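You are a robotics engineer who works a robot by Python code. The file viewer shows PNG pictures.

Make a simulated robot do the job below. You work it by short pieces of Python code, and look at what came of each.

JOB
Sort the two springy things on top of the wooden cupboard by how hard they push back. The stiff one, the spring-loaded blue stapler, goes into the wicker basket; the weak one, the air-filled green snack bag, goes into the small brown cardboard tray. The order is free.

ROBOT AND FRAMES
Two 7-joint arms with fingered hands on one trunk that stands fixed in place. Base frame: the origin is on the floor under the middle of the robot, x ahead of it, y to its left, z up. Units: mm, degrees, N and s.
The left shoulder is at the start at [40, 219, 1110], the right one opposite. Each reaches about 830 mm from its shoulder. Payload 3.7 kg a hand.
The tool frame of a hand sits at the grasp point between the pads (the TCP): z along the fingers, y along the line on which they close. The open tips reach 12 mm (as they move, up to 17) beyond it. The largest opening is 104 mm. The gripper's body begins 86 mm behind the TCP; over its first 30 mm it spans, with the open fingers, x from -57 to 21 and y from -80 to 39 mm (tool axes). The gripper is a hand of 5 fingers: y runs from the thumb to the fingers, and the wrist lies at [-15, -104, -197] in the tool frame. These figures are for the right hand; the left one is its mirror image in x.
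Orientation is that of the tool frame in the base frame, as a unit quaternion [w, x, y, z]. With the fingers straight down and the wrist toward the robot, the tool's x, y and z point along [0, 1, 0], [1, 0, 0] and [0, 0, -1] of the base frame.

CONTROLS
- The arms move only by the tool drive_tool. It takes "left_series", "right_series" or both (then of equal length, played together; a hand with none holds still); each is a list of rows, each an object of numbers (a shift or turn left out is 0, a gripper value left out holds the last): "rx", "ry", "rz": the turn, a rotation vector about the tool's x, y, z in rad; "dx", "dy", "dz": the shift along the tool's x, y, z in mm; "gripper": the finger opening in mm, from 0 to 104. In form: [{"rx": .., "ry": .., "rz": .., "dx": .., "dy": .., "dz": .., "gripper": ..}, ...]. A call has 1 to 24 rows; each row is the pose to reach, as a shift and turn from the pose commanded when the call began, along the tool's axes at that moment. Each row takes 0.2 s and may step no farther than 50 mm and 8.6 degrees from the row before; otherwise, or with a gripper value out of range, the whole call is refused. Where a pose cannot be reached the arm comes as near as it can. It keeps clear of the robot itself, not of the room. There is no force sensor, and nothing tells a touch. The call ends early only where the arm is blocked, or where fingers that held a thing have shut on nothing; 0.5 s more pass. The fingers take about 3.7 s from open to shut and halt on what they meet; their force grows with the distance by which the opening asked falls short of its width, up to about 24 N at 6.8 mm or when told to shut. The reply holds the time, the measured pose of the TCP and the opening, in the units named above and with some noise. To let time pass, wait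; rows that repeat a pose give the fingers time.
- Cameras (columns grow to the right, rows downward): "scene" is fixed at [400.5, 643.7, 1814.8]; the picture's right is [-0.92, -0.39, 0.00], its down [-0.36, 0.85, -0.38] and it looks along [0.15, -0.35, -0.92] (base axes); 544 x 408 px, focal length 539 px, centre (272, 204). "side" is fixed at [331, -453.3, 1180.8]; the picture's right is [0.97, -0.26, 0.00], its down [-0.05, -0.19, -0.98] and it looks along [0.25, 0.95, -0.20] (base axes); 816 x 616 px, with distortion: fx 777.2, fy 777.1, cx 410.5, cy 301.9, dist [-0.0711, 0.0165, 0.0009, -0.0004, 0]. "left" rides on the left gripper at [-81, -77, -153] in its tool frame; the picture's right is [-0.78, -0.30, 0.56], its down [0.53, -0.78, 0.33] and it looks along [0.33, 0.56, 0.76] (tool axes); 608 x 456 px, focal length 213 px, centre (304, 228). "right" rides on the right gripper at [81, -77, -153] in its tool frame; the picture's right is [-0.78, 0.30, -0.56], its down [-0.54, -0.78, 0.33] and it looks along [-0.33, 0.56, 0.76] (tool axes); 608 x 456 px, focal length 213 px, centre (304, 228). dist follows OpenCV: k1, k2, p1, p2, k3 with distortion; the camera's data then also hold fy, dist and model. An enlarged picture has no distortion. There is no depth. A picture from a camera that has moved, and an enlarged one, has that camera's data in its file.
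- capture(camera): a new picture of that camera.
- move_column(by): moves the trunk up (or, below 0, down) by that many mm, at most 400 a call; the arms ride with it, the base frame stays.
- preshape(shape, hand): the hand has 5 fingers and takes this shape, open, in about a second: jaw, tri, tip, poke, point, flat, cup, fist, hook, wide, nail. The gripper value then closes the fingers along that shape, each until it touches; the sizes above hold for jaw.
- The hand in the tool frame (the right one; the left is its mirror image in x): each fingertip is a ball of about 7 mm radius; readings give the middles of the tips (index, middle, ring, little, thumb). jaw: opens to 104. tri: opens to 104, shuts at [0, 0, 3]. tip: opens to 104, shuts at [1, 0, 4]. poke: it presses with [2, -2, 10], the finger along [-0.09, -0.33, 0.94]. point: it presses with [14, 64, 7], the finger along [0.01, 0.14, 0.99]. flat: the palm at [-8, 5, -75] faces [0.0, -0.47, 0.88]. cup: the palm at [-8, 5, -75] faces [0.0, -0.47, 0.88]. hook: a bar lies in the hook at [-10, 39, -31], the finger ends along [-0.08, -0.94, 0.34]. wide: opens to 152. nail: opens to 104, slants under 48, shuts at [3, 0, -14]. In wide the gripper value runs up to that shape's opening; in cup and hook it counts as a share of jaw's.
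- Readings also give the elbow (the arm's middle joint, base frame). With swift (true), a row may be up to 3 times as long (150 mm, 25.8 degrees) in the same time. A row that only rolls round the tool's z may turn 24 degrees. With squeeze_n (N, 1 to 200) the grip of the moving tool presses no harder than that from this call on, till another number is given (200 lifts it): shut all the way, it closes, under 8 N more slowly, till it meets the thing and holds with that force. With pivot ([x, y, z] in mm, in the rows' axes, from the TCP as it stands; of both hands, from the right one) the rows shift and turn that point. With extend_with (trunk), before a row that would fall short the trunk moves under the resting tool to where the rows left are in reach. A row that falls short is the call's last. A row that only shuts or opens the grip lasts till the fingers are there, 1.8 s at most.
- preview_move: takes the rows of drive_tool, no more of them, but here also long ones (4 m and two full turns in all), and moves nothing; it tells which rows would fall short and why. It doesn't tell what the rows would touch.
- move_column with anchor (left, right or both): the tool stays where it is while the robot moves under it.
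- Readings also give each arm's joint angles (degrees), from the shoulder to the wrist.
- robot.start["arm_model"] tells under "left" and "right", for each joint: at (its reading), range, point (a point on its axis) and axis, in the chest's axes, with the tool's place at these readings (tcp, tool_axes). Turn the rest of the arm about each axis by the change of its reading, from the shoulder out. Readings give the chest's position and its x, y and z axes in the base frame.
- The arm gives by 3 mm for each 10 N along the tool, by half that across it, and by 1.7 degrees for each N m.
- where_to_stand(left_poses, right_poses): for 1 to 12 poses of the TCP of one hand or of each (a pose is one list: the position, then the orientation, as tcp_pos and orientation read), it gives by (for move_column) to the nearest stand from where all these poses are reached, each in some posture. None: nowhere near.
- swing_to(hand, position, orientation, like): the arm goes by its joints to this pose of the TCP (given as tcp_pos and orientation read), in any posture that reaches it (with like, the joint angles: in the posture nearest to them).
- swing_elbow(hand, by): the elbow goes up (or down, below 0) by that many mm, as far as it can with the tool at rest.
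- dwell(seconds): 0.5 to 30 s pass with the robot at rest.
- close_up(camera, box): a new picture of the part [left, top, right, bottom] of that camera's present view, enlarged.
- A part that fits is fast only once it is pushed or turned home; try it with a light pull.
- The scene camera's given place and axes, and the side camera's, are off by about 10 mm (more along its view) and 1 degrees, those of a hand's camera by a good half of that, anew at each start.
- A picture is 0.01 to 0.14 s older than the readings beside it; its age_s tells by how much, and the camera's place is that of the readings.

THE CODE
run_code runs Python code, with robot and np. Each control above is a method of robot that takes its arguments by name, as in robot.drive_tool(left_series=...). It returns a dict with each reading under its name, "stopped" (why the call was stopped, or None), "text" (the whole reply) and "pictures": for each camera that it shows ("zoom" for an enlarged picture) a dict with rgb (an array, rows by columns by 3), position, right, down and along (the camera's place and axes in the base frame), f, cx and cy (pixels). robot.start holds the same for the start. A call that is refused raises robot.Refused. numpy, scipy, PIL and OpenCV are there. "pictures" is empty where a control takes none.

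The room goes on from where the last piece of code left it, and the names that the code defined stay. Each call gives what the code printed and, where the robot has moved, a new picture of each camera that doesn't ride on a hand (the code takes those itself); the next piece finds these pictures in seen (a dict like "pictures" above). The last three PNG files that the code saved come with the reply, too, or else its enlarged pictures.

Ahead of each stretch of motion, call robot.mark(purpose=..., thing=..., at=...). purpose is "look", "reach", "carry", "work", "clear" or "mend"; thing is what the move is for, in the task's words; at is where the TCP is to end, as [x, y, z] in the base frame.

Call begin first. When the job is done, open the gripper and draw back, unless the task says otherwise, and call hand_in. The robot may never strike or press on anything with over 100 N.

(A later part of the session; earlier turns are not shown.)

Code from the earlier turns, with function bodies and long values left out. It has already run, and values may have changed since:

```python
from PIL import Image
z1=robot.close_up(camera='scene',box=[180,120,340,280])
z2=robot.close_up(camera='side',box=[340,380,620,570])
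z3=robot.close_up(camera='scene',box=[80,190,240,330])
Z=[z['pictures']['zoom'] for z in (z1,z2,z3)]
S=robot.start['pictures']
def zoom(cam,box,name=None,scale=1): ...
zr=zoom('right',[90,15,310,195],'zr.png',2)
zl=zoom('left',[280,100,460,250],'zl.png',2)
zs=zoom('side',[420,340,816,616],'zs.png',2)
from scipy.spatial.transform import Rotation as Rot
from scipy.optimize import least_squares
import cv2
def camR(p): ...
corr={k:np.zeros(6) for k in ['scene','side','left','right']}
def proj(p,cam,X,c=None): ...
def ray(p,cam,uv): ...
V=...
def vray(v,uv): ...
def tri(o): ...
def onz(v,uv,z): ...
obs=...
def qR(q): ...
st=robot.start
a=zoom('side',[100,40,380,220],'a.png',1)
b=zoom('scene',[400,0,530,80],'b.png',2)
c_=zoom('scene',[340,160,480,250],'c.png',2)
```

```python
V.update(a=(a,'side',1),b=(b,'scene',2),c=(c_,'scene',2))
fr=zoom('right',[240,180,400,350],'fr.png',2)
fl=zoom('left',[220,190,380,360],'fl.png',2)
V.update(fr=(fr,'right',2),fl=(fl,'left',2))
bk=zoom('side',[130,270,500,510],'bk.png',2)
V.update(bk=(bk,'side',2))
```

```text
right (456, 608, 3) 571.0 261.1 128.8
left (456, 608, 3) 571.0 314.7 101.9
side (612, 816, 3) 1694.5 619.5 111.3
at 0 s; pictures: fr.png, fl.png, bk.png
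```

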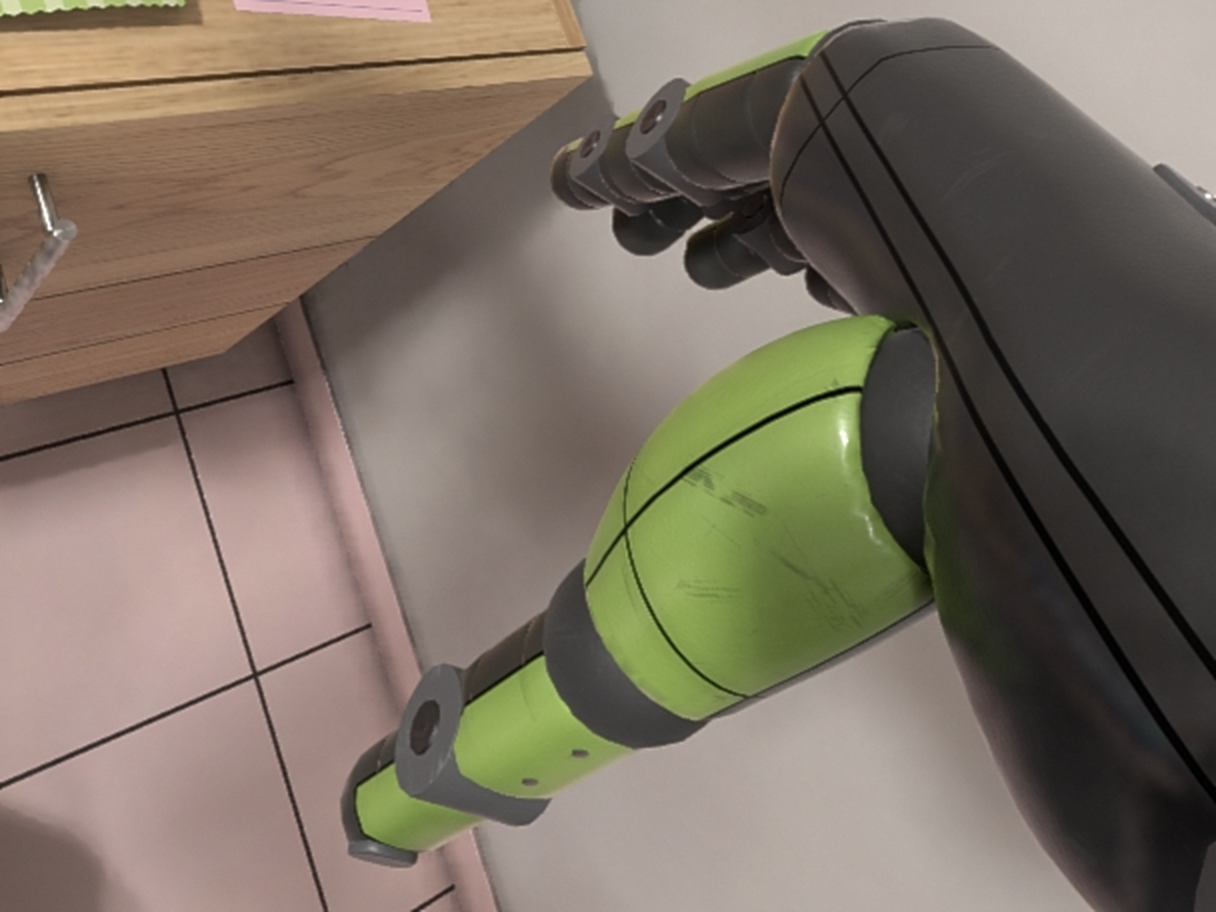

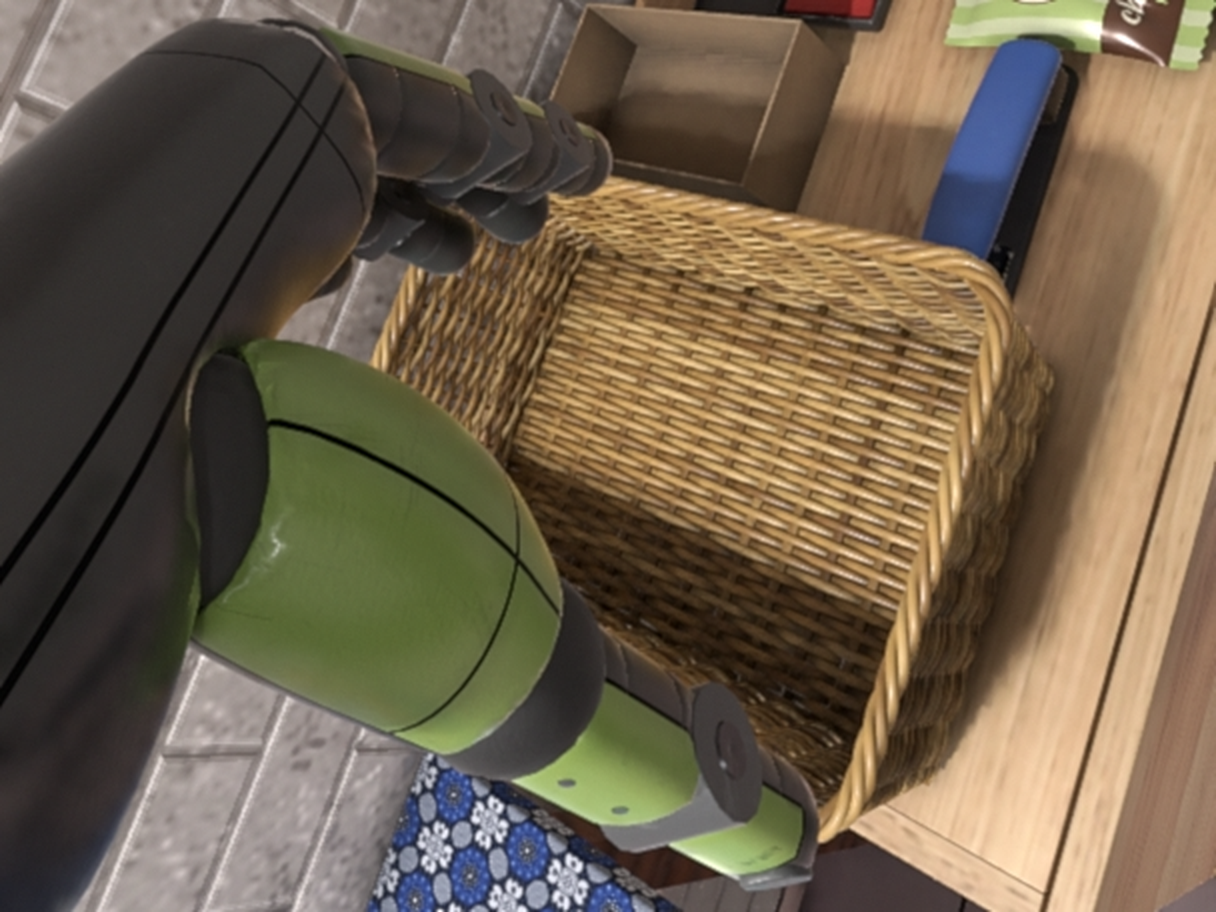

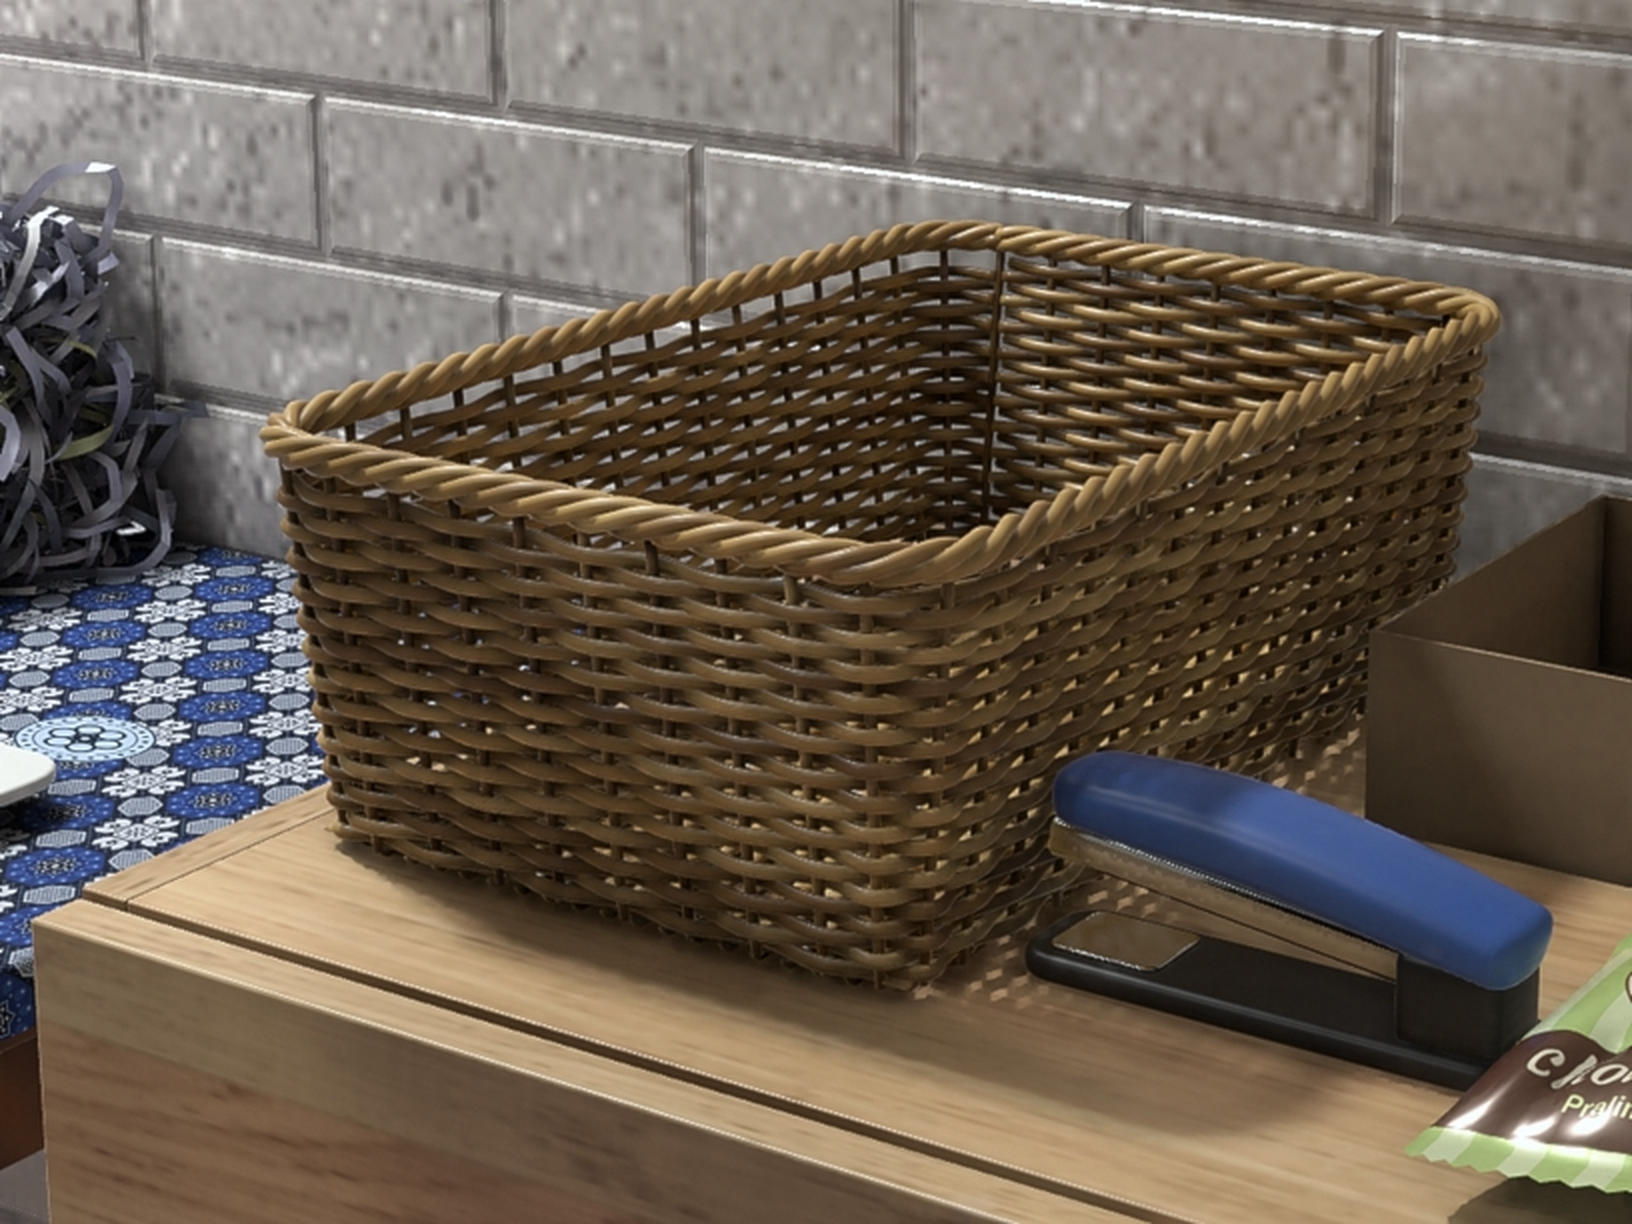

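```python
T={h:np.array(st[h+'_tcp_pos'])+qR(st[h+'_orientation']).apply(st[h+'_fingertips']) for h in ['left','right']}
known=[('a',(130,448),T['right'][4]),('b',(856,474),T['right'][4]),('fr',(386,811),T['right'][4]),
('b',(198,300),T['right'][0]),('fr',(581,179),T['right'][0]),('fr',(643,224),T['right'][1]),('fr',(716,259),T['right'][2]),
('a',(686,357),T['right'][3]),('a',(688,449),T['right'][2]),('a',(510,244),T['left'][0]),
('c',(135,565),T['left'][3]),('fl',(582,164),T['left'][0]),('fl',(519,213),T['left'][1]),('fl',(444,245),T['left'][2]),('fl',(772,833),T['left'][4])]
obs['cupNL']=dict(l=(777,736),bk=(34,920),s=(1203,1103))
obs['cupNR']=dict(l=(932,167),fr=(591,74),s=(721,128))
obs['cupNL2']=dict(fl=(1045,893),bk=(128,905),s=(1162,1080))
del obs['cupNL2']
names=list(obs); cams=list(corr)
flat=['cA','cB','cC','cD','knot','tbNR']
def res(x):
    C={k:x[6*i:6*i+6] for i,k in enumerate(cams)}
    P=x[24:-1].reshape(-1,3); r=[]
    for k in cams:
        s=1 if k in('scene','side') else .6
        r+=list(C[k][:3]/(np.array([6,6,10])*s))+list(C[k][3:]/(np.radians(.65)*s))
    for n,X in zip(names,P):
        for v,uv in obs[n].items():
            p,cam,s=V[v]; r+=list((proj(p,cam,X,C[cam])[0]*s-uv)/(1.5 if n not in('gap',) else 5))
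        if n in flat: r.append((X[2]-x[-1])/.5)
    for v,uv,X in known:
        p,cam,s=V[v]; d=np.linalg.norm(X-p['position'])
        r+=list((proj(p,cam,X,C[cam])[0]*s-uv)/(p['f']*s/d*1.2))
    return np.array(r)
x0=np.r_[np.zeros(24),np.array([tri(obs[n])[0] for n in names]).ravel(),810]
sol=least_squares(res,x0,x_scale='jac',loss='soft_l1')
for i,k in enumerate(cams): corr[k]=sol.x[6*i:6*i+6]; print(k,corr[k][:3].round(1),np.degrees(corr[k][3:]).round(2))
P={}
for n in names:
    X,r=tri(obs[n]); P[n]=X; print(n,X.round(1),np.array(r))
print(sol.x[-1], res(sol.x)[-30:].round(1))
cov=np.linalg.inv(sol.jac.T@sol.jac); print(np.sqrt(np.diag(cov))[[36,37,38,-1]])
```

```text
scene [-12.8   0.4   0.5] [ 0.2   0.43 -0.94]
side [ 2.6 -4.7 -0.3] [ 0.27 -0.19  0.91]
left [-1.3 -4.5 -2.8] [-0.25  0.19  0.13]
right [  0.1   2.  -10.3] [0.29 0.67 0.29]
cA [729.1 178.8 802.9] [0.6 0.5 0.3 0.3]
cB [808.4  80.5 803.7] [0.2 0.2 0.1 0.3]
cC [751.   33.8 802.7] [0.5 0.4 0.3 0.3]
cD [670.9 131.2 802.8] [0.5 0.1 0.1 0.4]
bFL [655.2 324.9 821.3] [0.2 0.2 1.  0.8]
bFR [734.  246.1 817.6] [0.4 0.4 0.9 1.3]
bNR [640.7 152.7 821.1] [0.2 0.8 0.5 0.9]
bNL [563.1 231.4 815.8] [0.2 0.5 0.3 0.5]
tNL [622.2 454.  864.4] [0.5 0.3 0.5 1.2]
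tNR [694.9 382.3 864.4] [0.1 0.3 0.2 0.3]
tFR [811.5 499.9 864.8] [0.4 1.1 1.3 0.9]
tFL [740.6 571.4 863.7] [0.3 0.2 0.5]
tbNR [695.9 381.8 803.4] [0.3 0.4 0.3]
knot [749.6 266.9 803.2] [0.9 0.7 0.5 1.8]
gap [535.5 209.4 801.1] [0.6 1.  1.  1.5]
cupNL [245.3 477.4 799.7] [0.7 0.3 0.4]
cupNR [804.1 -79.9 797.6] [0.9 0.5 0.4]
803.0678934318867 [-0.5 -0.1 -0.8 -0.3  0.2 -2.1  0.9 -0.1  0.3  0.5 -0.2 -0.1 -0.   0.7
  0.5 -0.  -0.5 -0.3  0.5 -0.3  0.   1.2  0.   0.4  0.  -0.1 -0.3 -0.1
  0.2 -0.1]
[2.52775365 1.44809438 2.73783775 2.92784886]
at 0 s; pictures: none, as the robot has not moved
```

```python
U=np.array([1,1,0])/2**.5; W=np.array([-1,1,0])/2**.5; Zv=np.array([0,0,1.])
M=np.array([U,W,Zv]); uw=lambda X:(M@X).round(1); B=lambda u,w,z:M.T@np.array([u,w,z],float)
for n in names: print(n,uw(P[n]))
o2={'anvilNR':dict(zr=(291,735),z1=(151,295)),'anvilNL':dict(zr=(190,732),z1=(80,279)),
'postNL':dict(zr=(483,742),z1=(310,344)),'post top':dict(z1=(310,286),zr=(484,716)),
'baseRearN':dict(zr=(555,754),zl=(717,631)),
'blueRearN':dict(zr=(553,722),z1=(378,308),zl=(696,612)),
'blueRearTop':dict(zr=(553,678),z1=(398,265),zl=(660,597),z0=(256,200)),
'blueFrontTop':dict(zr=(175,622),z1=(97,160)),
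'bagtop':dict(zr=(664,689),zl=(688,497),zs=(416,636),z0=(226,148)),
'bkNR':dict(s=(940,728),bk=(915,560),fl=(985,275),zr=(130,635)),
'bkNL':dict(s=(1105,1090),bk=(283,435)),
'bkFR':dict(s=(403,935),bk=(1482,310)),
}
for n,o in o2.items():
    X,r=tri(o); P[n]=X; print(n,uw(X),np.array(r))
for uv in [(160,700),(190,752),(350,757),(545,757),(557,735)]: print('base',uw(onz('zr',uv,807)))
for uv in [(237,213),(287,335)]: print('base far',uw(onz('z0',uv,811)))
for uv in [(500,885),(700,803),(880,735),(1000,820),(1090,1020),(1000,1160),(900,1205),(410,1050),(450,1190)]: print('rim',uw(onz('s',uv,P['bkNR'][2])))
sp1=zoom('side',[350,405,500,515],'sp1.png',1)
sp2=zoom('right',[100,115,200,185],'sp2.png',2)
sp3=zoom('scene',[225,185,315,255],'sp3.png',2)
V.update(sp1=(sp1,'side',1),sp2=(sp2,'right',2),sp3=(sp3,'scene',2))
```

```text
cA [ 641.9 -389.1  802.9]
cB [ 628.5 -514.7  803.7]
cC [ 554.9 -507.2  802.7]
cD [ 567.2 -381.6  802.8]
bFL [ 693.  -233.6  821.3]
bFR [ 693.  -345.   817.6]
bNR [ 561.  -345.1  821.1]
bNL [ 561.8 -234.5  815.8]
tNL [ 761.  -118.9  864.4]
tNR [ 761.7 -221.   864.4]
tFR [ 927.3 -220.3  864.8]
tFL [ 927.7 -119.6  863.7]
tbNR [ 762.  -222.1  803.4]
knot [ 718.8 -341.3  803.2]
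gap [ 526.7 -230.6  801.1]
cupNL [511.  164.1 799.7]
cupNR [ 512.1 -625.1  797.6]
anvilNR [ 625.9 -127.9  811.1] [0.8 0.8]
anvilNL [626.5 -94.3 810. ] [0.4 0.4]
postNL [ 625.  -200.2  809.2] [0. 0.]
post top [ 624.4 -199.1  832.4] [0.8 0.8]
baseRearN [ 620.8 -230.5  806.2] [0.4 0.4]
blueRearN [ 623.4 -228.   830.7] [0.8 0.9 0.2]
blueRearTop [ 637.1 -229.1  843.5] [0.7 1.  1.1 0.5]
blueFrontTop [641.1 -95.3 857.7] [2.1 2.1]
bagtop [ 641.1 -282.8  835.1] [0.8 0.9 0.5 0.4]
bkNR [584.5 -82.1 927.5] [4.7 1.5 4.3 2.2]
bkNL [585.4 138.8 925.2] [0.2 0.2]
bkFR [903.6 -83.7 928.5] [0.1 0.1]
base [642.9 -86.7 807. ]
base [618.6 -92.6 807. ]
base [ 617.3 -146.9  807. ]
base [ 618.8 -225.7  807. ]
base [ 631.4 -233.9  807. ]
base far [ 650.8 -238.   811. ]
base far [ 652.9 -129.6  811. ]
rim [845.7 -89.7 927.5]
rim [726.2 -90.1 927.5]
rim [616.3 -87.2 927.5]
rim [574.2 -15.  927.5]
rim [576.8 103.5 927.5]
rim [651.6 149.3 927.5]
rim [708.4 149.3 927.5]
rim [918.7 -23.5 927.5]
rim [920.6  52.3 927.5]
side (612, 816, 3) 4203.4 328.8 -552.7
right (456, 608, 3) 1294.2 1240.3 702.2
scene (408, 544, 3) 3139.4 283.7 110.7
at 0 s; pictures: sp1.png, sp2.png, sp3.png
```

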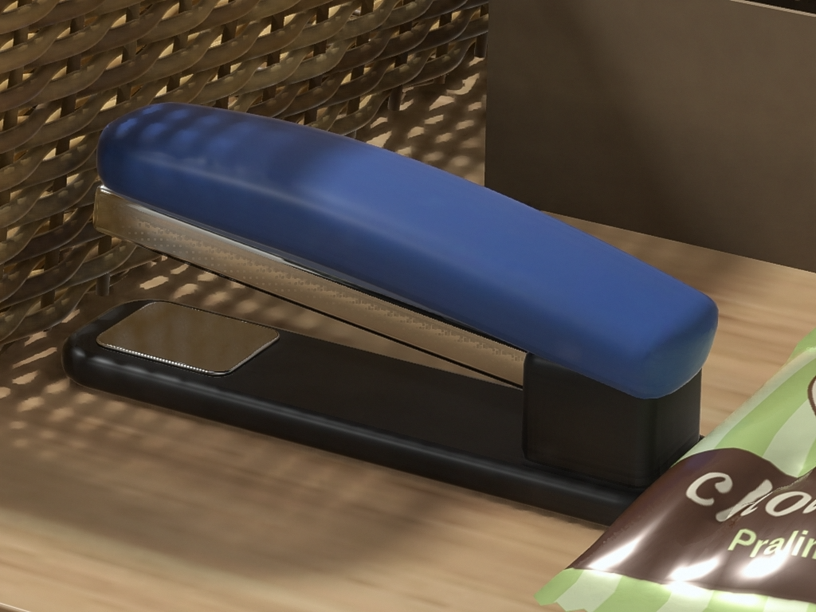

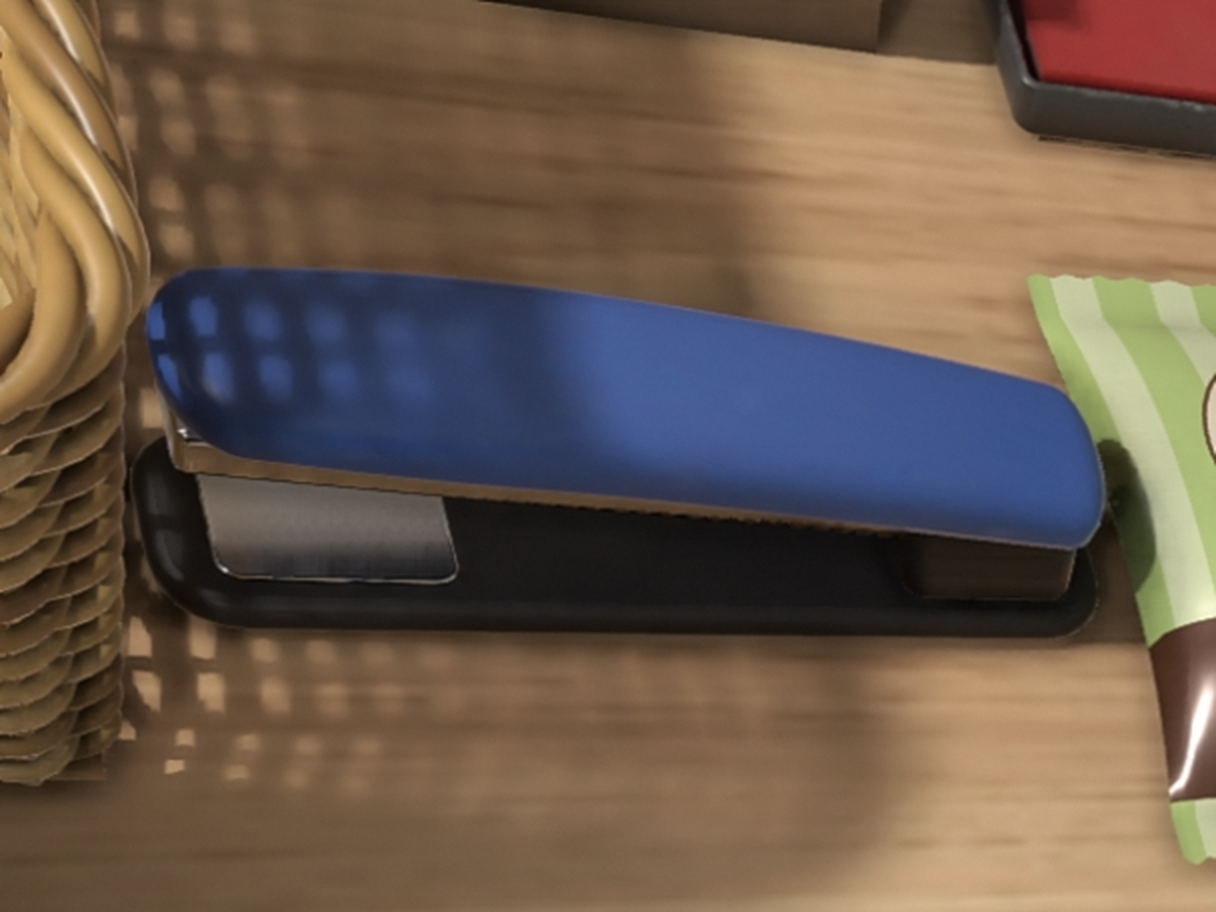

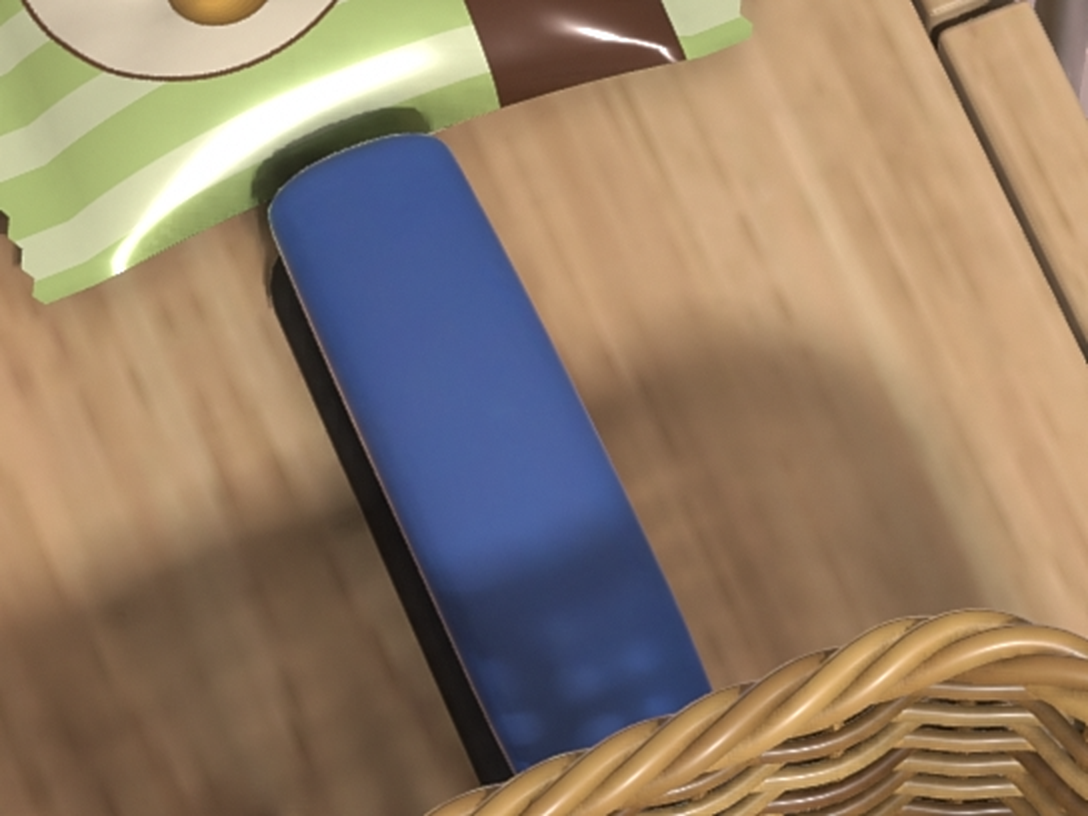

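```python
def onu(v,uv,u):
    q,d=vray(v,uv); return q+d*(u-q@U)/(d@U)
for uv in [(130,195),(300,263),(420,310),(525,352),(640,398)]: print('low edge',uw(onu('sp1',uv,622)))
for uv in [(160,103),(300,125),(400,157),(500,193),(600,238),(700,290)]: print('top',uw(onu('sp1',uv,644)))
for uv in [(240,453),(600,503),(900,533),(1070,548)]: print('low edge r',uw(onu('sp2',uv,622)))
for uv,z in [((272,225),836),((450,150),838),((400,510),845),((590,425),847),((512,770),851),((708,685),853)]: print('outline',uw(onz('sp3',uv,z)))
for uv in [(45,303),(150,258),(255,208),(440,130),(600,80),(750,37)]: print('bag left edge',uw(onz('sp3',uv,819)))
for uv in [(632,405),(700,406),(790,405),(850,401),(913,397)]: print('bag right edge',uw(onz('zl',uv,820)))
for uv in [(699,679),(640,738),(590,795),(555,850)]: print('bag right edge side',uw(onz('zs',uv,819)))
def ori(yaw=0,roll=0,pitch=0):
    # yaw: tool y from +u about z; roll about +u; pitch: fingers toward +u
    R0=Rot.from_matrix(np.array([W,U,-Zv]).T)
    return Rot.from_rotvec(-W*np.radians(pitch))*Rot.from_rotvec(U*np.radians(roll))*Rot.from_rotvec(Zv*np.radians(yaw))*R0
def quat(R): q=R.as_quat(); return [q[3],q[0],q[1],q[2]]
def pose(p,R): return [float(x) for x in list(B(*p))+quat(R)]
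tests={'stapler':((636,-168,848),ori(0,8)),'basket':((730,22,856),ori(0,8)),'bag':((612,-290,816),ori(-90,0,8))}
for ph in (15,20,25,30,35): tests['tray%d'%ph]=((818,-182,882),ori(-90,0,ph))
for k,(p,R) in tests.items():
    wr=B(*p)+R.apply([15,-104,-197])
    print(k,uw(wr),round(np.linalg.norm(wr-[40,219,1110])),uw(B(*p)+R.apply([-81,-77,-153])),robot.where_to_stand(left_poses=[pose(p,R)])['text'][:200])
bg=zoom('side',[445,450,600,560],'bg.png',1); V.update(bg=(bg,'side',1))
```

```text
low edge [ 622.  -106.2  848. ]
low edge [ 622.  -148.   842.1]
low edge [ 622.  -176.4  838.3]
low edge [ 622.  -200.6  834.8]
low edge [ 622.  -226.3  831.2]
top [644.  -99.7 860.2]
top [ 644.  -134.7  862.4]
top [ 644.  -159.   860.3]
top [ 644.  -182.7  857.4]
top [ 644.  -205.9  852.7]
top [ 644.  -228.6  846.5]
low edge r [ 622.  -100.6  850.2]
low edge r [ 622.  -148.4  840.3]
low edge r [ 622.  -195.1  834.5]
low edge r [ 622.  -224.5  831.5]
outline [ 653.2 -226.   836. ]
outline [ 620.7 -226.1  838. ]
outline [ 653.5 -167.3  845. ]
outline [ 619.4 -168.1  847. ]
outline [ 654.2 -117.3  851. ]
outline [ 620.  -117.6  853. ]
bag left edge [ 692.5 -234.7  819. ]
bag left edge [ 673.  -235.4  819. ]
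bag left edge [ 653.1 -236.9  819. ]
bag left edge [ 618.3 -237.9  819. ]
bag left edge [ 589.3 -235.8  819. ]
bag left edge [ 562.2 -233.1  819. ]
bag right edge [ 691.8 -343.   820. ]
bag right edge [ 656.7 -342.   820. ]
bag right edge [ 614.  -342.1  820. ]
bag right edge [ 588.  -343.9  820. ]
bag right edge [ 562.1 -345.5  820. ]
bag right edge side [ 688.5 -345.5  819. ]
bag right edge side [ 646.4 -342.9  819. ]
bag right edge side [ 609.9 -342.   819. ]
bag right edge side [ 578.9 -343.8  819. ]
stapler [ 532.  -180.6 1045.2] 469 [ 559.  -269.5  988.2] by: 0.0
basket [ 626.     9.4 1053.2] 462 [653.  -79.5 996.2] by: 0.0
bag [ 599.4 -186.  1013.2] 530 [ 510.5 -213.   956.2] by: -100.0
tray15 [ 781.5  -78.  1076.2] 633 [ 700.2 -105.  1008.8] by: None
tray20 [ 764.7  -78.  1072.2] 618 [ 689.6 -105.   998.1] by: None
tray25 [ 748.3  -78.  1066.9] 603 [ 679.9 -105.   986.4] by: None
tray30 [ 732.5  -78.  1060.1] 588 [ 671.4 -105.   974. ] by: None
tray35 [ 717.3  -78.  1052. ] 575 [ 663.9 -105.   960.9] by: 0.0
side (612, 816, 3) 4035.6 -179.6 -757.1
at 0 s; pictures: scene, side, bg.png
```

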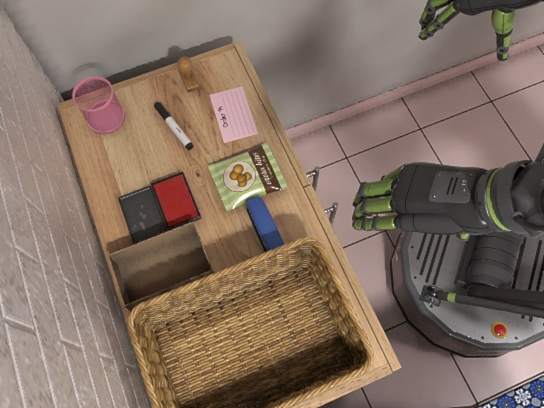

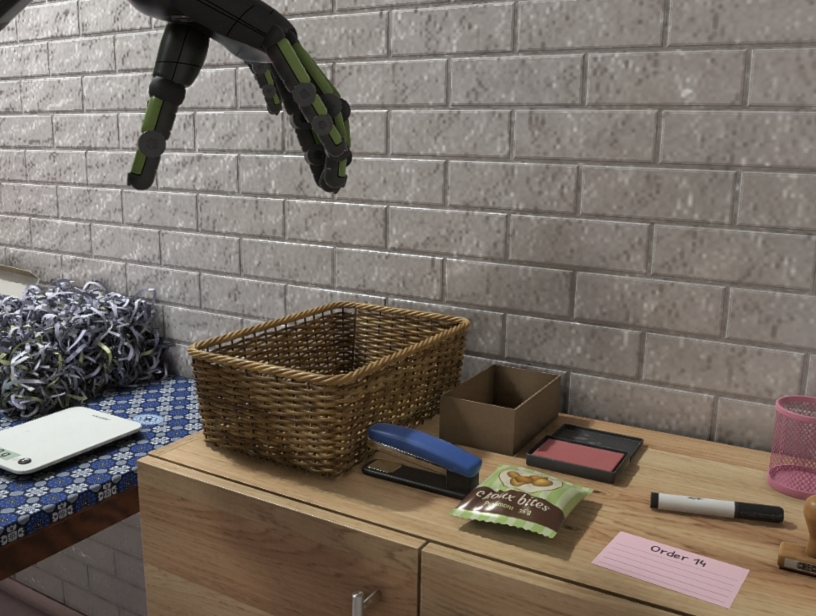

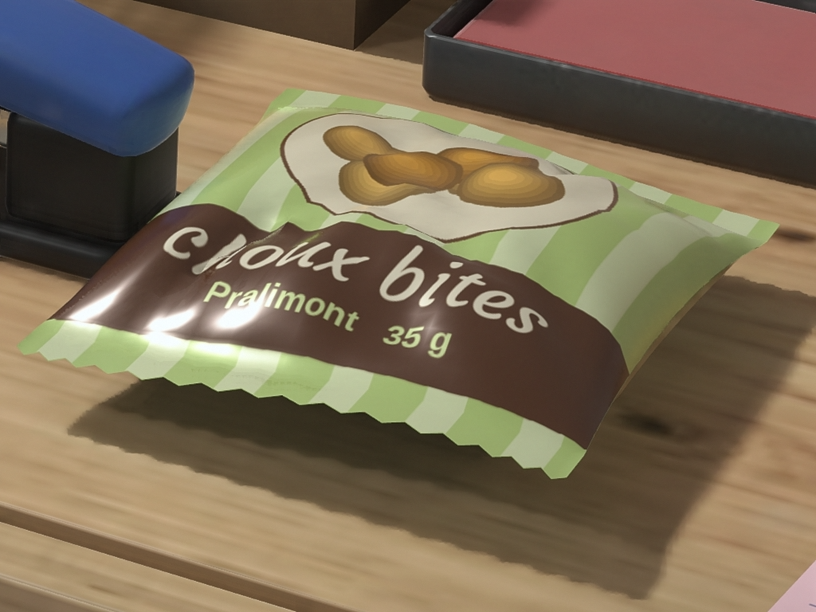

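```python
am=st['arm_model']['left']
q0=np.array(am['at']); rng=np.array(am['range']); pts=np.array(am['point']); axs=np.array(am['axis']); axs/=np.linalg.norm(axs,axis=1)[:,None]
chest=np.array(st['chest position'])
def fk(q):
    R=Rot.identity(); t=np.zeros(3); js=[]
    for i in range(7):
        js.append(R.apply(pts[i])+t)
        Ri=Rot.from_rotvec(axs[i]*np.radians(q[i]-q0[i])); ti=pts[i]-Ri.apply(pts[i])
        t=R.apply(ti)+t; R=R*Ri
    return R.apply(am['tcp'])+t+chest, R*Rot.from_matrix(np.array(am['tool_axes']).T), np.array(js)+chest
for e in (2,10,20,30,40,50,60,80):
    q=q0.copy(); q[3]=e; p,R,js=fk(q); print(e,np.linalg.norm(js[5]-js[1]).round())
print(js[1])
state=dict(st)
def cur(): return np.array(state['left_tcp_pos']),qR(state['left_orientation'])
def rows(poses,grips=None,ref=None):
    p0,R0=ref or cur(); out=[]
    for i,(p,R) in enumerate(poses):
        d=R0.inv().apply(B(*p)-p0); r=(R0.inv()*R).as_rotvec()
        row=dict(dx=d[0],dy=d[1],dz=d[2],rx=r[0],ry=r[1],rz=r[2])
        if grips is not None and grips[i] is not None: row['gripper']=grips[i]
        out.append({k:float(v) for k,v in row.items()})
    return out
pre=[((636,-175,1000),ori(0,8)),tests['stapler'],((636,-195,1010),ori(0,8)),((730,22,1010),ori(0,8)),tests['basket'],((730,22,1000),ori(0,8)),((612,-290,960),ori(-90,0,15)),((612,-290,816),ori(-90,0,15)),((640,-280,920),ori(-90,0,20))]
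for ph in (25,30,35):
    r=robot.preview_move(left_series=rows(pre+[((818,-182,882),ori(-90,0,ph))])); print(ph,r['text'])
print(proj(S['scene'],'scene',S['left']['position']),proj(S['scene'],'scene',S['right']['position']),proj(S['side'],'side',S['right']['position']))
```

```text
2 611.0
10 611.0
20 608.0
30 600.0
40 587.0
50 570.0
60 548.0
80 493.0
[  38.9  220.4 1110.3]
25 left hand would fall short: row 8, 9, 10 (row 8: joint 1, 2 at its end (1 is at the shoulder); short by 61.0 mm and 0.0 degrees; another posture of the arm reaches the last pose; with extend_with the robot looks for a place from which the rows are in reach)
left fingertips at the last pose, as now bent (base frame): [[746.0, 405.0, 880.0], [758.0, 415.0, 886.0], [768.0, 424.0, 897.0], [770.0, 430.0, 920.0], [667.0, 491.0, 883.0]]
30 left hand would fall short: row 8, 9, 10 (row 8: joint 1, 2 at its end (1 is at the shoulder); short by 61.0 mm and 0.0 degrees; another posture of the arm reaches the last pose; with extend_with the robot looks for a place from which the rows are in reach)
left fingertips at the last pose, as now bent (base frame): [[746.0, 405.0, 879.0], [757.0, 415.0, 887.0], [767.0, 423.0, 899.0], [767.0, 428.0, 923.0], [667.0, 491.0, 883.0]]
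35 left hand would fall short: row 8, 9, 10 (row 8: joint 1, 2 at its end (1 is at the shoulder); short by 61.0 mm and 0.0 degrees; another posture of the arm reaches the last pose; with extend_with the robot looks for a place from which the rows are in reach)
left fingertips at the last pose, as now bent (base frame): [[746.0, 406.0, 879.0], [757.0, 415.0, 888.0], [766.0, 423.0, 901.0], [765.0, 426.0, 925.0], [667.0, 491.0, 883.0]]
[[553.13176864 112.91856312]] [[552.21049083  27.50431224]] [[114.74827903 -54.74381294]]
at 0 s; pictures: scene, side
```

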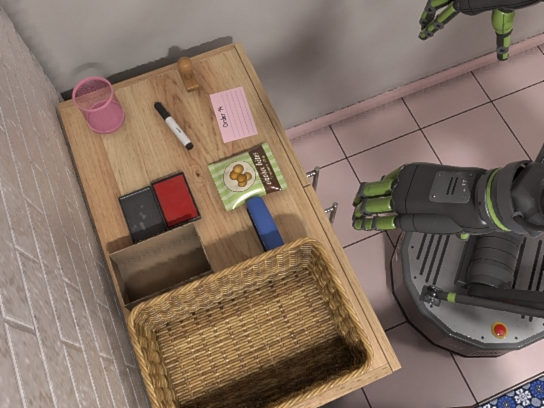

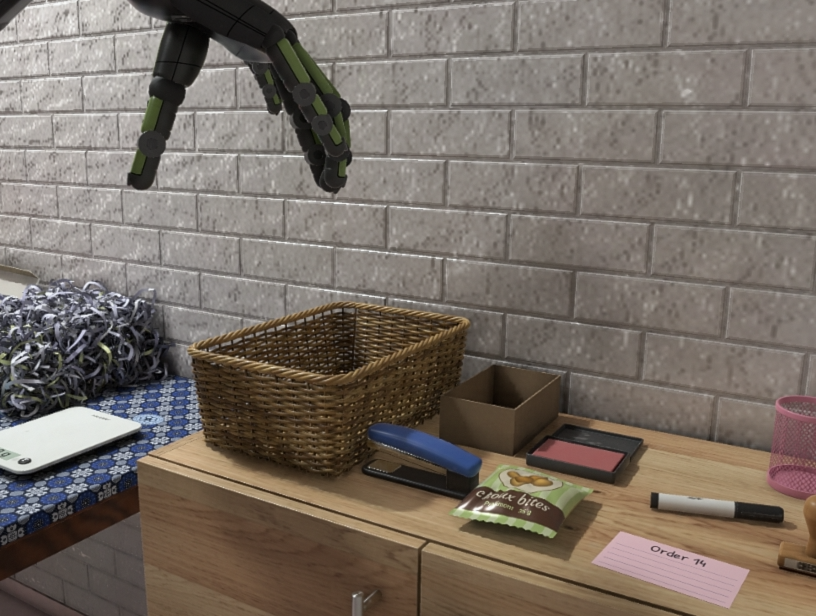

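```python
def ik(p,R,qi,ez=None,dz=0):
    X=B(*p)-[0,0,dz]
    def f(q):
        t,Rr,js=fk(q); r=list(t-X)+list((Rr*R.inv()).as_rotvec()*300)
        if ez is not None: r.append((js[3][2]+dz-ez)*.05)
        return np.r_[r,(q-qi)*.005]
    s=least_squares(f,np.clip(qi,rng[:,0]+1,rng[:,1]-1),bounds=(rng[:,0],rng[:,1]),max_nfev=60)
    return s.x,np.linalg.norm(s.fun[:6])
rs=np.random.RandomState(0)
tp=((630,-170,1010),ori(0,8))
for ez in (1000,1080,1160,1240):
    found=[]
    for i in range(10):
        q,e=ik(*tp,rs.uniform(rng[:,0],rng[:,1]),ez)
        if e<1 and not any(np.abs(q-f).max()<8 for f in found): found.append(q); print(ez,q.round(),fk(q)[2][3].round())
```

```text
1000 [  65.  -18.   26.   86.  -61. -101.    0.] [ 324.  133. 1000.]
1000 [-66. 138.  71.  86.  70. -93.  82.] [ 267.  420. 1205.]
1000 [  81.   40.  -58.   86. -141.  115. -113.] [ 293.  409. 1084.]
1000 [  81.   40.  -58.   86.   39. -115.   67.] [ 293.  409. 1083.]
1080 [  82.   40.  -58.   86.   39. -115.   67.] [ 293.  409. 1084.]
1080 [  62.   -6.   12.   86.  134.  111. -172.] [326. 189. 978.]
1080 [  82.   40.  -58.   86. -141.  115. -113.] [ 293.  409. 1084.]
1080 [ 135.  -23.  146.   86.   18.   35. -153.] [ 261.  106. 1307.]
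1080 [-66. 138.  71.  86.  70. -93.  82.] [ 267.  420. 1205.]
1160 [ 102.   44.  -90.   86. -120.  102. -102.] [ 276.  426. 1160.]
1160 [-66. 138.  71.  86.  70. -93.  82.] [ 267.  420. 1205.]
1160 [ 101.   44.  -89.   86.   60. -102.   78.] [ 277.  426. 1159.]
1160 [ 69. -23.  34.  86. -68. -95.  -3.] [ 322.  107. 1019.]
1160 [ -66.  138.   71.   86. -110.   93.  -98.] [ 267.  420. 1205.]
1160 [  62.   -7.   12.   86.  134.  111. -172.] [326. 189. 978.]
1240 [ 69. -23.  35.  86. -68. -95.  -3.] [ 322.  107. 1020.]
1240 [ 122.   39. -122.   86.   78.  -86.   85.] [ 261.  408. 1239.]
1240 [  62.   -7.   12.   86.  134.  111. -172.] [327. 189. 979.]
1240 [ 123.   39. -123.   86. -102.   86.  -95.] [ 261.  408. 1240.]
at 0 s; pictures: none, as the robot has not moved
```

```python
for qt in ([101,44,-89,86,60,-102,78],[122,39,-122,86,78,-86,85]):
    qt=np.array(qt,float); print(qt)
    for s in np.linspace(0,1,7):
        p,R,js=fk(q0+(qt-q0)*s); print('  ',uw(p),R.apply([0,0,1]).round(2),js[3].round())
seq=pre+[((818,-182,882),ori(-90,0,30))]
for dz,qs in ((-150,q0),(-220,q0),(0,np.array([111,42,-105,86,70,-94,82.]))):
    q=qs.copy(); print(dz)
    for p,R in seq:
        q,e=ik(p,R,q,dz=dz); js=fk(q)[2]+[0,0,dz]; print('  ',p,round(e,1),q.round(),uw(js[3]),uw(js[5]))
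```

```text
[ 101.   44.  -89.   86.   60. -102.   78.]
   [ 515.4   20.2 1223.3] [ 0.  0. -1.] [  24.  500. 1260.]
   [ 574.3   67.8 1163.7] [-0.01 -0.22 -0.97] [  19.  527. 1192.]
   [ 609.    64.1 1086.4] [-0.05 -0.39 -0.92] [  48.  537. 1131.]
   [ 622.4   15.  1019.6] [-0.12 -0.46 -0.88] [ 102.  531. 1090.]
   [621.5 -55.1 980.2] [-0.19 -0.41 -0.89] [ 169.  509. 1081.]
   [ 619.8 -121.5  974.3] [-0.2  -0.22 -0.95] [ 232.  473. 1105.]
   [ 630.2 -170.3 1007.3] [-0.1   0.08 -0.99] [ 276.  426. 1157.]
[ 122.   39. -122.   86.   78.  -86.   85.]
   [ 515.4   20.2 1223.3] [ 0.  0. -1.] [  24.  500. 1260.]
   [ 571.5   58.5 1153.7] [-0.01 -0.31 -0.95] [  18.  529. 1186.]
   [ 596.9   30.1 1070.3] [-0.06 -0.52 -0.85] [  54.  538. 1122.]
   [ 593.5  -44.7 1005.5] [-0.16 -0.59 -0.79] [ 120.  527. 1092.]
   [ 577.4 -122.2  969.5] [-0.25 -0.51 -0.83] [ 191.  499. 1105.]
   [ 581.1 -169.1  963.7] [-0.24 -0.27 -0.93] [ 245.  458. 1159.]
   [ 628.4 -172.8 1008. ] [-0.1   0.09 -0.99] [ 263.  407. 1238.]
-150
   (636, -175, 1000) 0.0 [-50. 147.  66.  69.  83. -97.  68.] [ 448.2   85.8 1130.8] [ 531.5 -187.6 1197.5]
   (636, -168, 848) 0.0 [-60. 140.  59.  86.  76. -85.  85.] [ 477.   105.7 1079.8] [ 531.6 -180.6 1045.5]
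   (636, -195, 1010) 8.7 [ -63.  147.   90.   66.   65. -108.   64.] [ 467.7   64.3 1087.1] [ 528.7 -197.8 1204.1]
   (730, 22, 1010) 0.0 [ -58.  120.   89.   71.   62. -102.   41.] [ 475.6  210.3 1054.8] [ 625.5    9.4 1207.4]
   (730, 22, 856) 0.0 [-66. 109.  76.  88.  62. -86.  57.] [ 471.4  254.6 1006.5] [ 625.5    9.4 1053.5]
   (730, 22, 1000) 0.0 [-53. 119.  80.  73.  66. -99.  44.] [ 470.8  218.5 1061.6] [ 625.5    9.4 1197.4]
   (612, -290, 960) 0.0 [-66. 143.  85.  64. 102. -67. -21.] [ 478.2   77.5 1067.6] [ 575.4 -185.5 1154.4]
   (612, -290, 816) 0.0 [-66. 141.  58.  76. 108. -40. -18.] [ 483.9   89.6 1056.1] [ 575.4 -185.5 1010.4]
   (640, -280, 920) 0.0 [-58. 142.  62.  69. 112. -51. -25.] [ 471.4   93.7 1090.1] [ 586.6 -175.5 1110.5]
   (818, -182, 882) 0.0 [-66. 144.  41.  34. 150. -47. -75.] [ 482.2   76.1 1054.9] [ 732.3  -77.5 1060.3]
-220
   (636, -175, 1000) 16.5 [ -57.  147.   90.   62.   67. -110.   58.] [ 456.8   75.1 1043.2] [ 525.3 -170.1 1189.3]
   (636, -168, 848) 0.0 [ -66.  138.   81.   81.   68. -101.   75.] [484.2 103.6 989.9] [ 531.5 -180.6 1045.5]
   (636, -195, 1010) 34.3 [ -56.  147.   90.   63.   67. -109.   59.] [ 456.3   75.6 1044.5] [ 519.4 -170.9 1190.6]
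   (730, 22, 1010) 0.0 [ -50.  129.   87.   56.   62. -104.   33.] [ 465.4  177.9 1028.3] [ 625.5    9.4 1207.4]
   (730, 22, 856) 0.0 [-62. 113.  83.  82.  63. -94.  51.] [473.9 240.2 954.1] [ 625.5    9.4 1053.4]
   (730, 22, 1000) 0.0 [ -50.  127.   85.   59.   64. -104.   35.] [ 465.9  184.8 1024.6] [ 625.5    9.4 1197.4]
   (612, -290, 960) 9.0 [-62. 147.  90.  56. 102. -75. -24.] [ 466.6   65.3 1020. ] [ 571.4 -176.4 1149.2]
   (612, -290, 816) 0.0 [-66. 141.  71.  72. 105. -53. -19.] [483.1  92.3 989.6] [ 575.4 -185.5 1010.4]
   (640, -280, 920) 0.0 [-59. 145.  75.  59. 108. -64. -28.] [ 466.4   78.6 1026. ] [ 586.6 -175.5 1110.5]
   (818, -182, 882) 3.8 [-66. 147.  58.  23. 135. -59. -72.] [476.2  59.5 992.9] [ 728.3  -75.5 1058.7]
0
   (636, -175, 1000) 0.0 [ 111.   42. -106.   85.   68.  -93.   82.] [ 489.   102.7 1193.9] [ 531.5 -187.6 1197.5]
   (636, -168, 848) 0.0 [  96.   43. -111.   87.   58.  -81.   94.] [ 499.3   98.7 1129.6] [ 531.6 -180.6 1045.5]
   (636, -195, 1010) 0.0 [ 110.   38. -105.   80.   68.  -94.   80.] [ 485.7   82.1 1196.9] [ 531.5 -207.6 1207.5]
   (730, 22, 1010) 0.0 [ 116.   70. -106.   88.   62.  -86.   57.] [ 471.   254.3 1159.8] [ 625.5    9.4 1207.4]
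   (730, 22, 856) 0.0 [  99.   71. -113.   90.   54.  -69.   72.] [ 475.9  252.1 1122.9] [ 625.5    9.4 1053.5]
   (730, 22, 1000) 0.0 [ 114.   71. -106.   88.   62.  -85.   58.] [ 471.   255.5 1156.3] [ 625.5    9.4 1197.5]
   (612, -290, 960) 0.0 [ 95.  43. -91.  76.  87. -55. -15.] [ 498.8   97.1 1133.6] [ 575.4 -185.5 1154.4]
   (612, -290, 816) 0.0 [ 81.  41. -95.  74.  80. -39. -13.] [ 496.6   90.5 1071.6] [ 575.4 -185.5 1010.4]
   (640, -280, 920) 0.0 [ 91.  44. -92.  76.  82. -48. -16.] [ 500.3  105.  1116. ] [ 586.6 -175.5 1110.5]
   (818, -182, 882) 0.0 [ 81.  43. -79.  39.  98. -44. -67.] [ 497.8   98.4 1074.5] [ 732.3  -77.5 1060.3]
at 0 s; pictures: none, as the robot has not moved
```

```python
from scipy.interpolate import PchipInterpolator
from scipy.spatial.transform import Slerp
def upd(r):
    for k in r:
        if k not in('pictures',): state[k]=r[k]
    p,R=cur(); print('t',r.get('clock'),'stopped',r['stopped'],'tcp',uw(p),'open',r['left_opening'],'q',r['left_joint angles'],'chest',r['chest position'])
    return r
def path(wps,ns):
    # wps: list of (uwz, R); ns: row count at which each is reached
    p0,R0=cur(); ts=np.r_[0,ns]; Pp=np.array([M@p0]+[w[0] for w in wps],float)
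    f=PchipInterpolator(np.r_[-1,ts,ts[-1]+1],np.vstack([Pp[0],Pp,Pp[-1]])); sl=Slerp(ts,Rot.concatenate([R0]+[w[1] for w in wps]))
    out=[(f(t),sl(t)) for t in range(1,ts[-1]+1)]
    prev=(Pp[0],R0); ms=0;ma=0
    for o in out:
        ms=max(ms,np.linalg.norm(o[0]-prev[0])); ma=max(ma,np.degrees((o[1]*prev[1].inv()).magnitude())); prev=o
    print('max step',round(ms,1),round(ma,1)); return out
def go(wps,ns,grips=None,**kw):
    ps=path(wps,ns)
    if grips is not None and np.isscalar(grips): grips=list(np.linspace(min(state['left_opening'],152 if state['left_shape']=='wide' else 104),grips,len(ps)+1)[1:])
    return upd(robot.drive_tool(left_series=rows(ps,grips),**kw))
def tips(): p,R=cur(); return p+R.apply(state['left_fingertips'])
Rs=ori(0,8)
robot.mark(purpose='reach',thing='blue stapler',at=B(637,-168,848).tolist())
ps=pose((625,-172,1040),Rs)
r=upd(robot.swing_to(hand='left',position=ps[:3],orientation=ps[3:],like=[110,42,-97,84,66,-100,77]))
print(r['text'])
if r['stopped'] is None and np.linalg.norm(cur()[0]-ps[:3])<10:
    r=go([((637,-170,892),Rs)],[7],70)
    print([uw(t) for t in tips()])
    h1=robot.capture(camera='left')['pictures']['left']; Image.fromarray(h1['rgb']).resize((1216,912),Image.LANCZOS).save('h1.png')
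    a1=zoom('side',[330,340,530,510],'a1.png'); b1=zoom('scene',[210,160,340,270],'b1.png',2)
    V.update(h1=(h1,'left',2),a1=(a1,'side',1),b1=(b1,'scene',2))
    for v in ['h1','a1','b1']:
        p,cam,s=V[v]; print(v,(proj(p,cam,tips())*s).round(0).tolist())
```

```text
t 4.9 stopped None tcp [ 625.1 -172.1 1039.9] open 103.5 q [112.6, 42.6, -100.5, 85.9, 68.2, -99.6, 79.5] chest [2.2, 1.1, 1109.0]
clock: 4.9
left_tcp_pos: [563.7, 320.3, 1039.9]
left_orientation: [-0.063, 0.383, 0.921, 0.025]
left_opening: 103.5
left_shape: jaw
left_fingertips: [[-5.9, 58.0, 3.0], [11.1, 58.7, 4.0], [28.1, 60.3, -0.1], [43.1, 56.8, -18.3], [0.2, -59.1, 2.0]]
left_joint angles: [112.6, 42.6, -100.5, 85.9, 68.2, -99.6, 79.5]
left_elbow: [267.5, 417.6, 1203.2]
right_tcp_pos: [356.8, 59.4, 1162.6]
right_orientation: [0.0, 0.707, 0.707, -0.001]
right_opening: 103.6
right_shape: jaw
right_fingertips: [[5.9, 57.1, 2.6], [-10.2, 58.5, 3.6], [-28.1, 58.9, 0.3], [-43.4, 57.2, -19.2], [0.9, -58.6, 2.1]]
right_joint angles: [140.5, 9.2, -90.5, 101.2, -76.7, 89.1, -88.3]
right_elbow: [243.1, -249.4, 1355.1]
trunk travel left (down, up): [-347.0, 124.0]
chest position: [2.2, 1.1, 1109.0]
chest axes: [[1.0, 0.0, -0.0018], [0.0, 1.0, -0.0014], [0.0018, 0.0014, 1.0]]
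max step 31.6 0.0
t 6.9 stopped None tcp [ 637.3 -170.3  891.1] open 71.6 q [98.2, 44.4, -106.1, 88.5, 58.8, -87.1, 89.3] chest [1.4, 1.3, 1111.2]
[array([ 679.3, -175.8,  886.4]), array([ 679.3, -158.5,  889. ]), array([ 680.4, -143.8,  895.3]), array([ 681.7, -130.1,  910.3]), array([ 594.6, -169.6,  888.3])]
side (612, 816, 3) 2776.8 337.5 -136.3
scene (408, 544, 3) 1997.8 260.9 163.2
h1 [[598.0, 466.0], [572.0, 484.0], [544.0, 495.0], [504.0, 502.0], [645.0, 645.0]]
a1 [[485.0, 232.0], [437.0, 215.0], [400.0, 188.0], [367.0, 136.0], [337.0, 303.0]]
b1 [[300.0, 463.0], [325.0, 520.0], [341.0, 565.0], [354.0, 597.0], [624.0, 357.0]]
at 7 s; pictures: scene, side, h1.png, a1.png, b1.png
```

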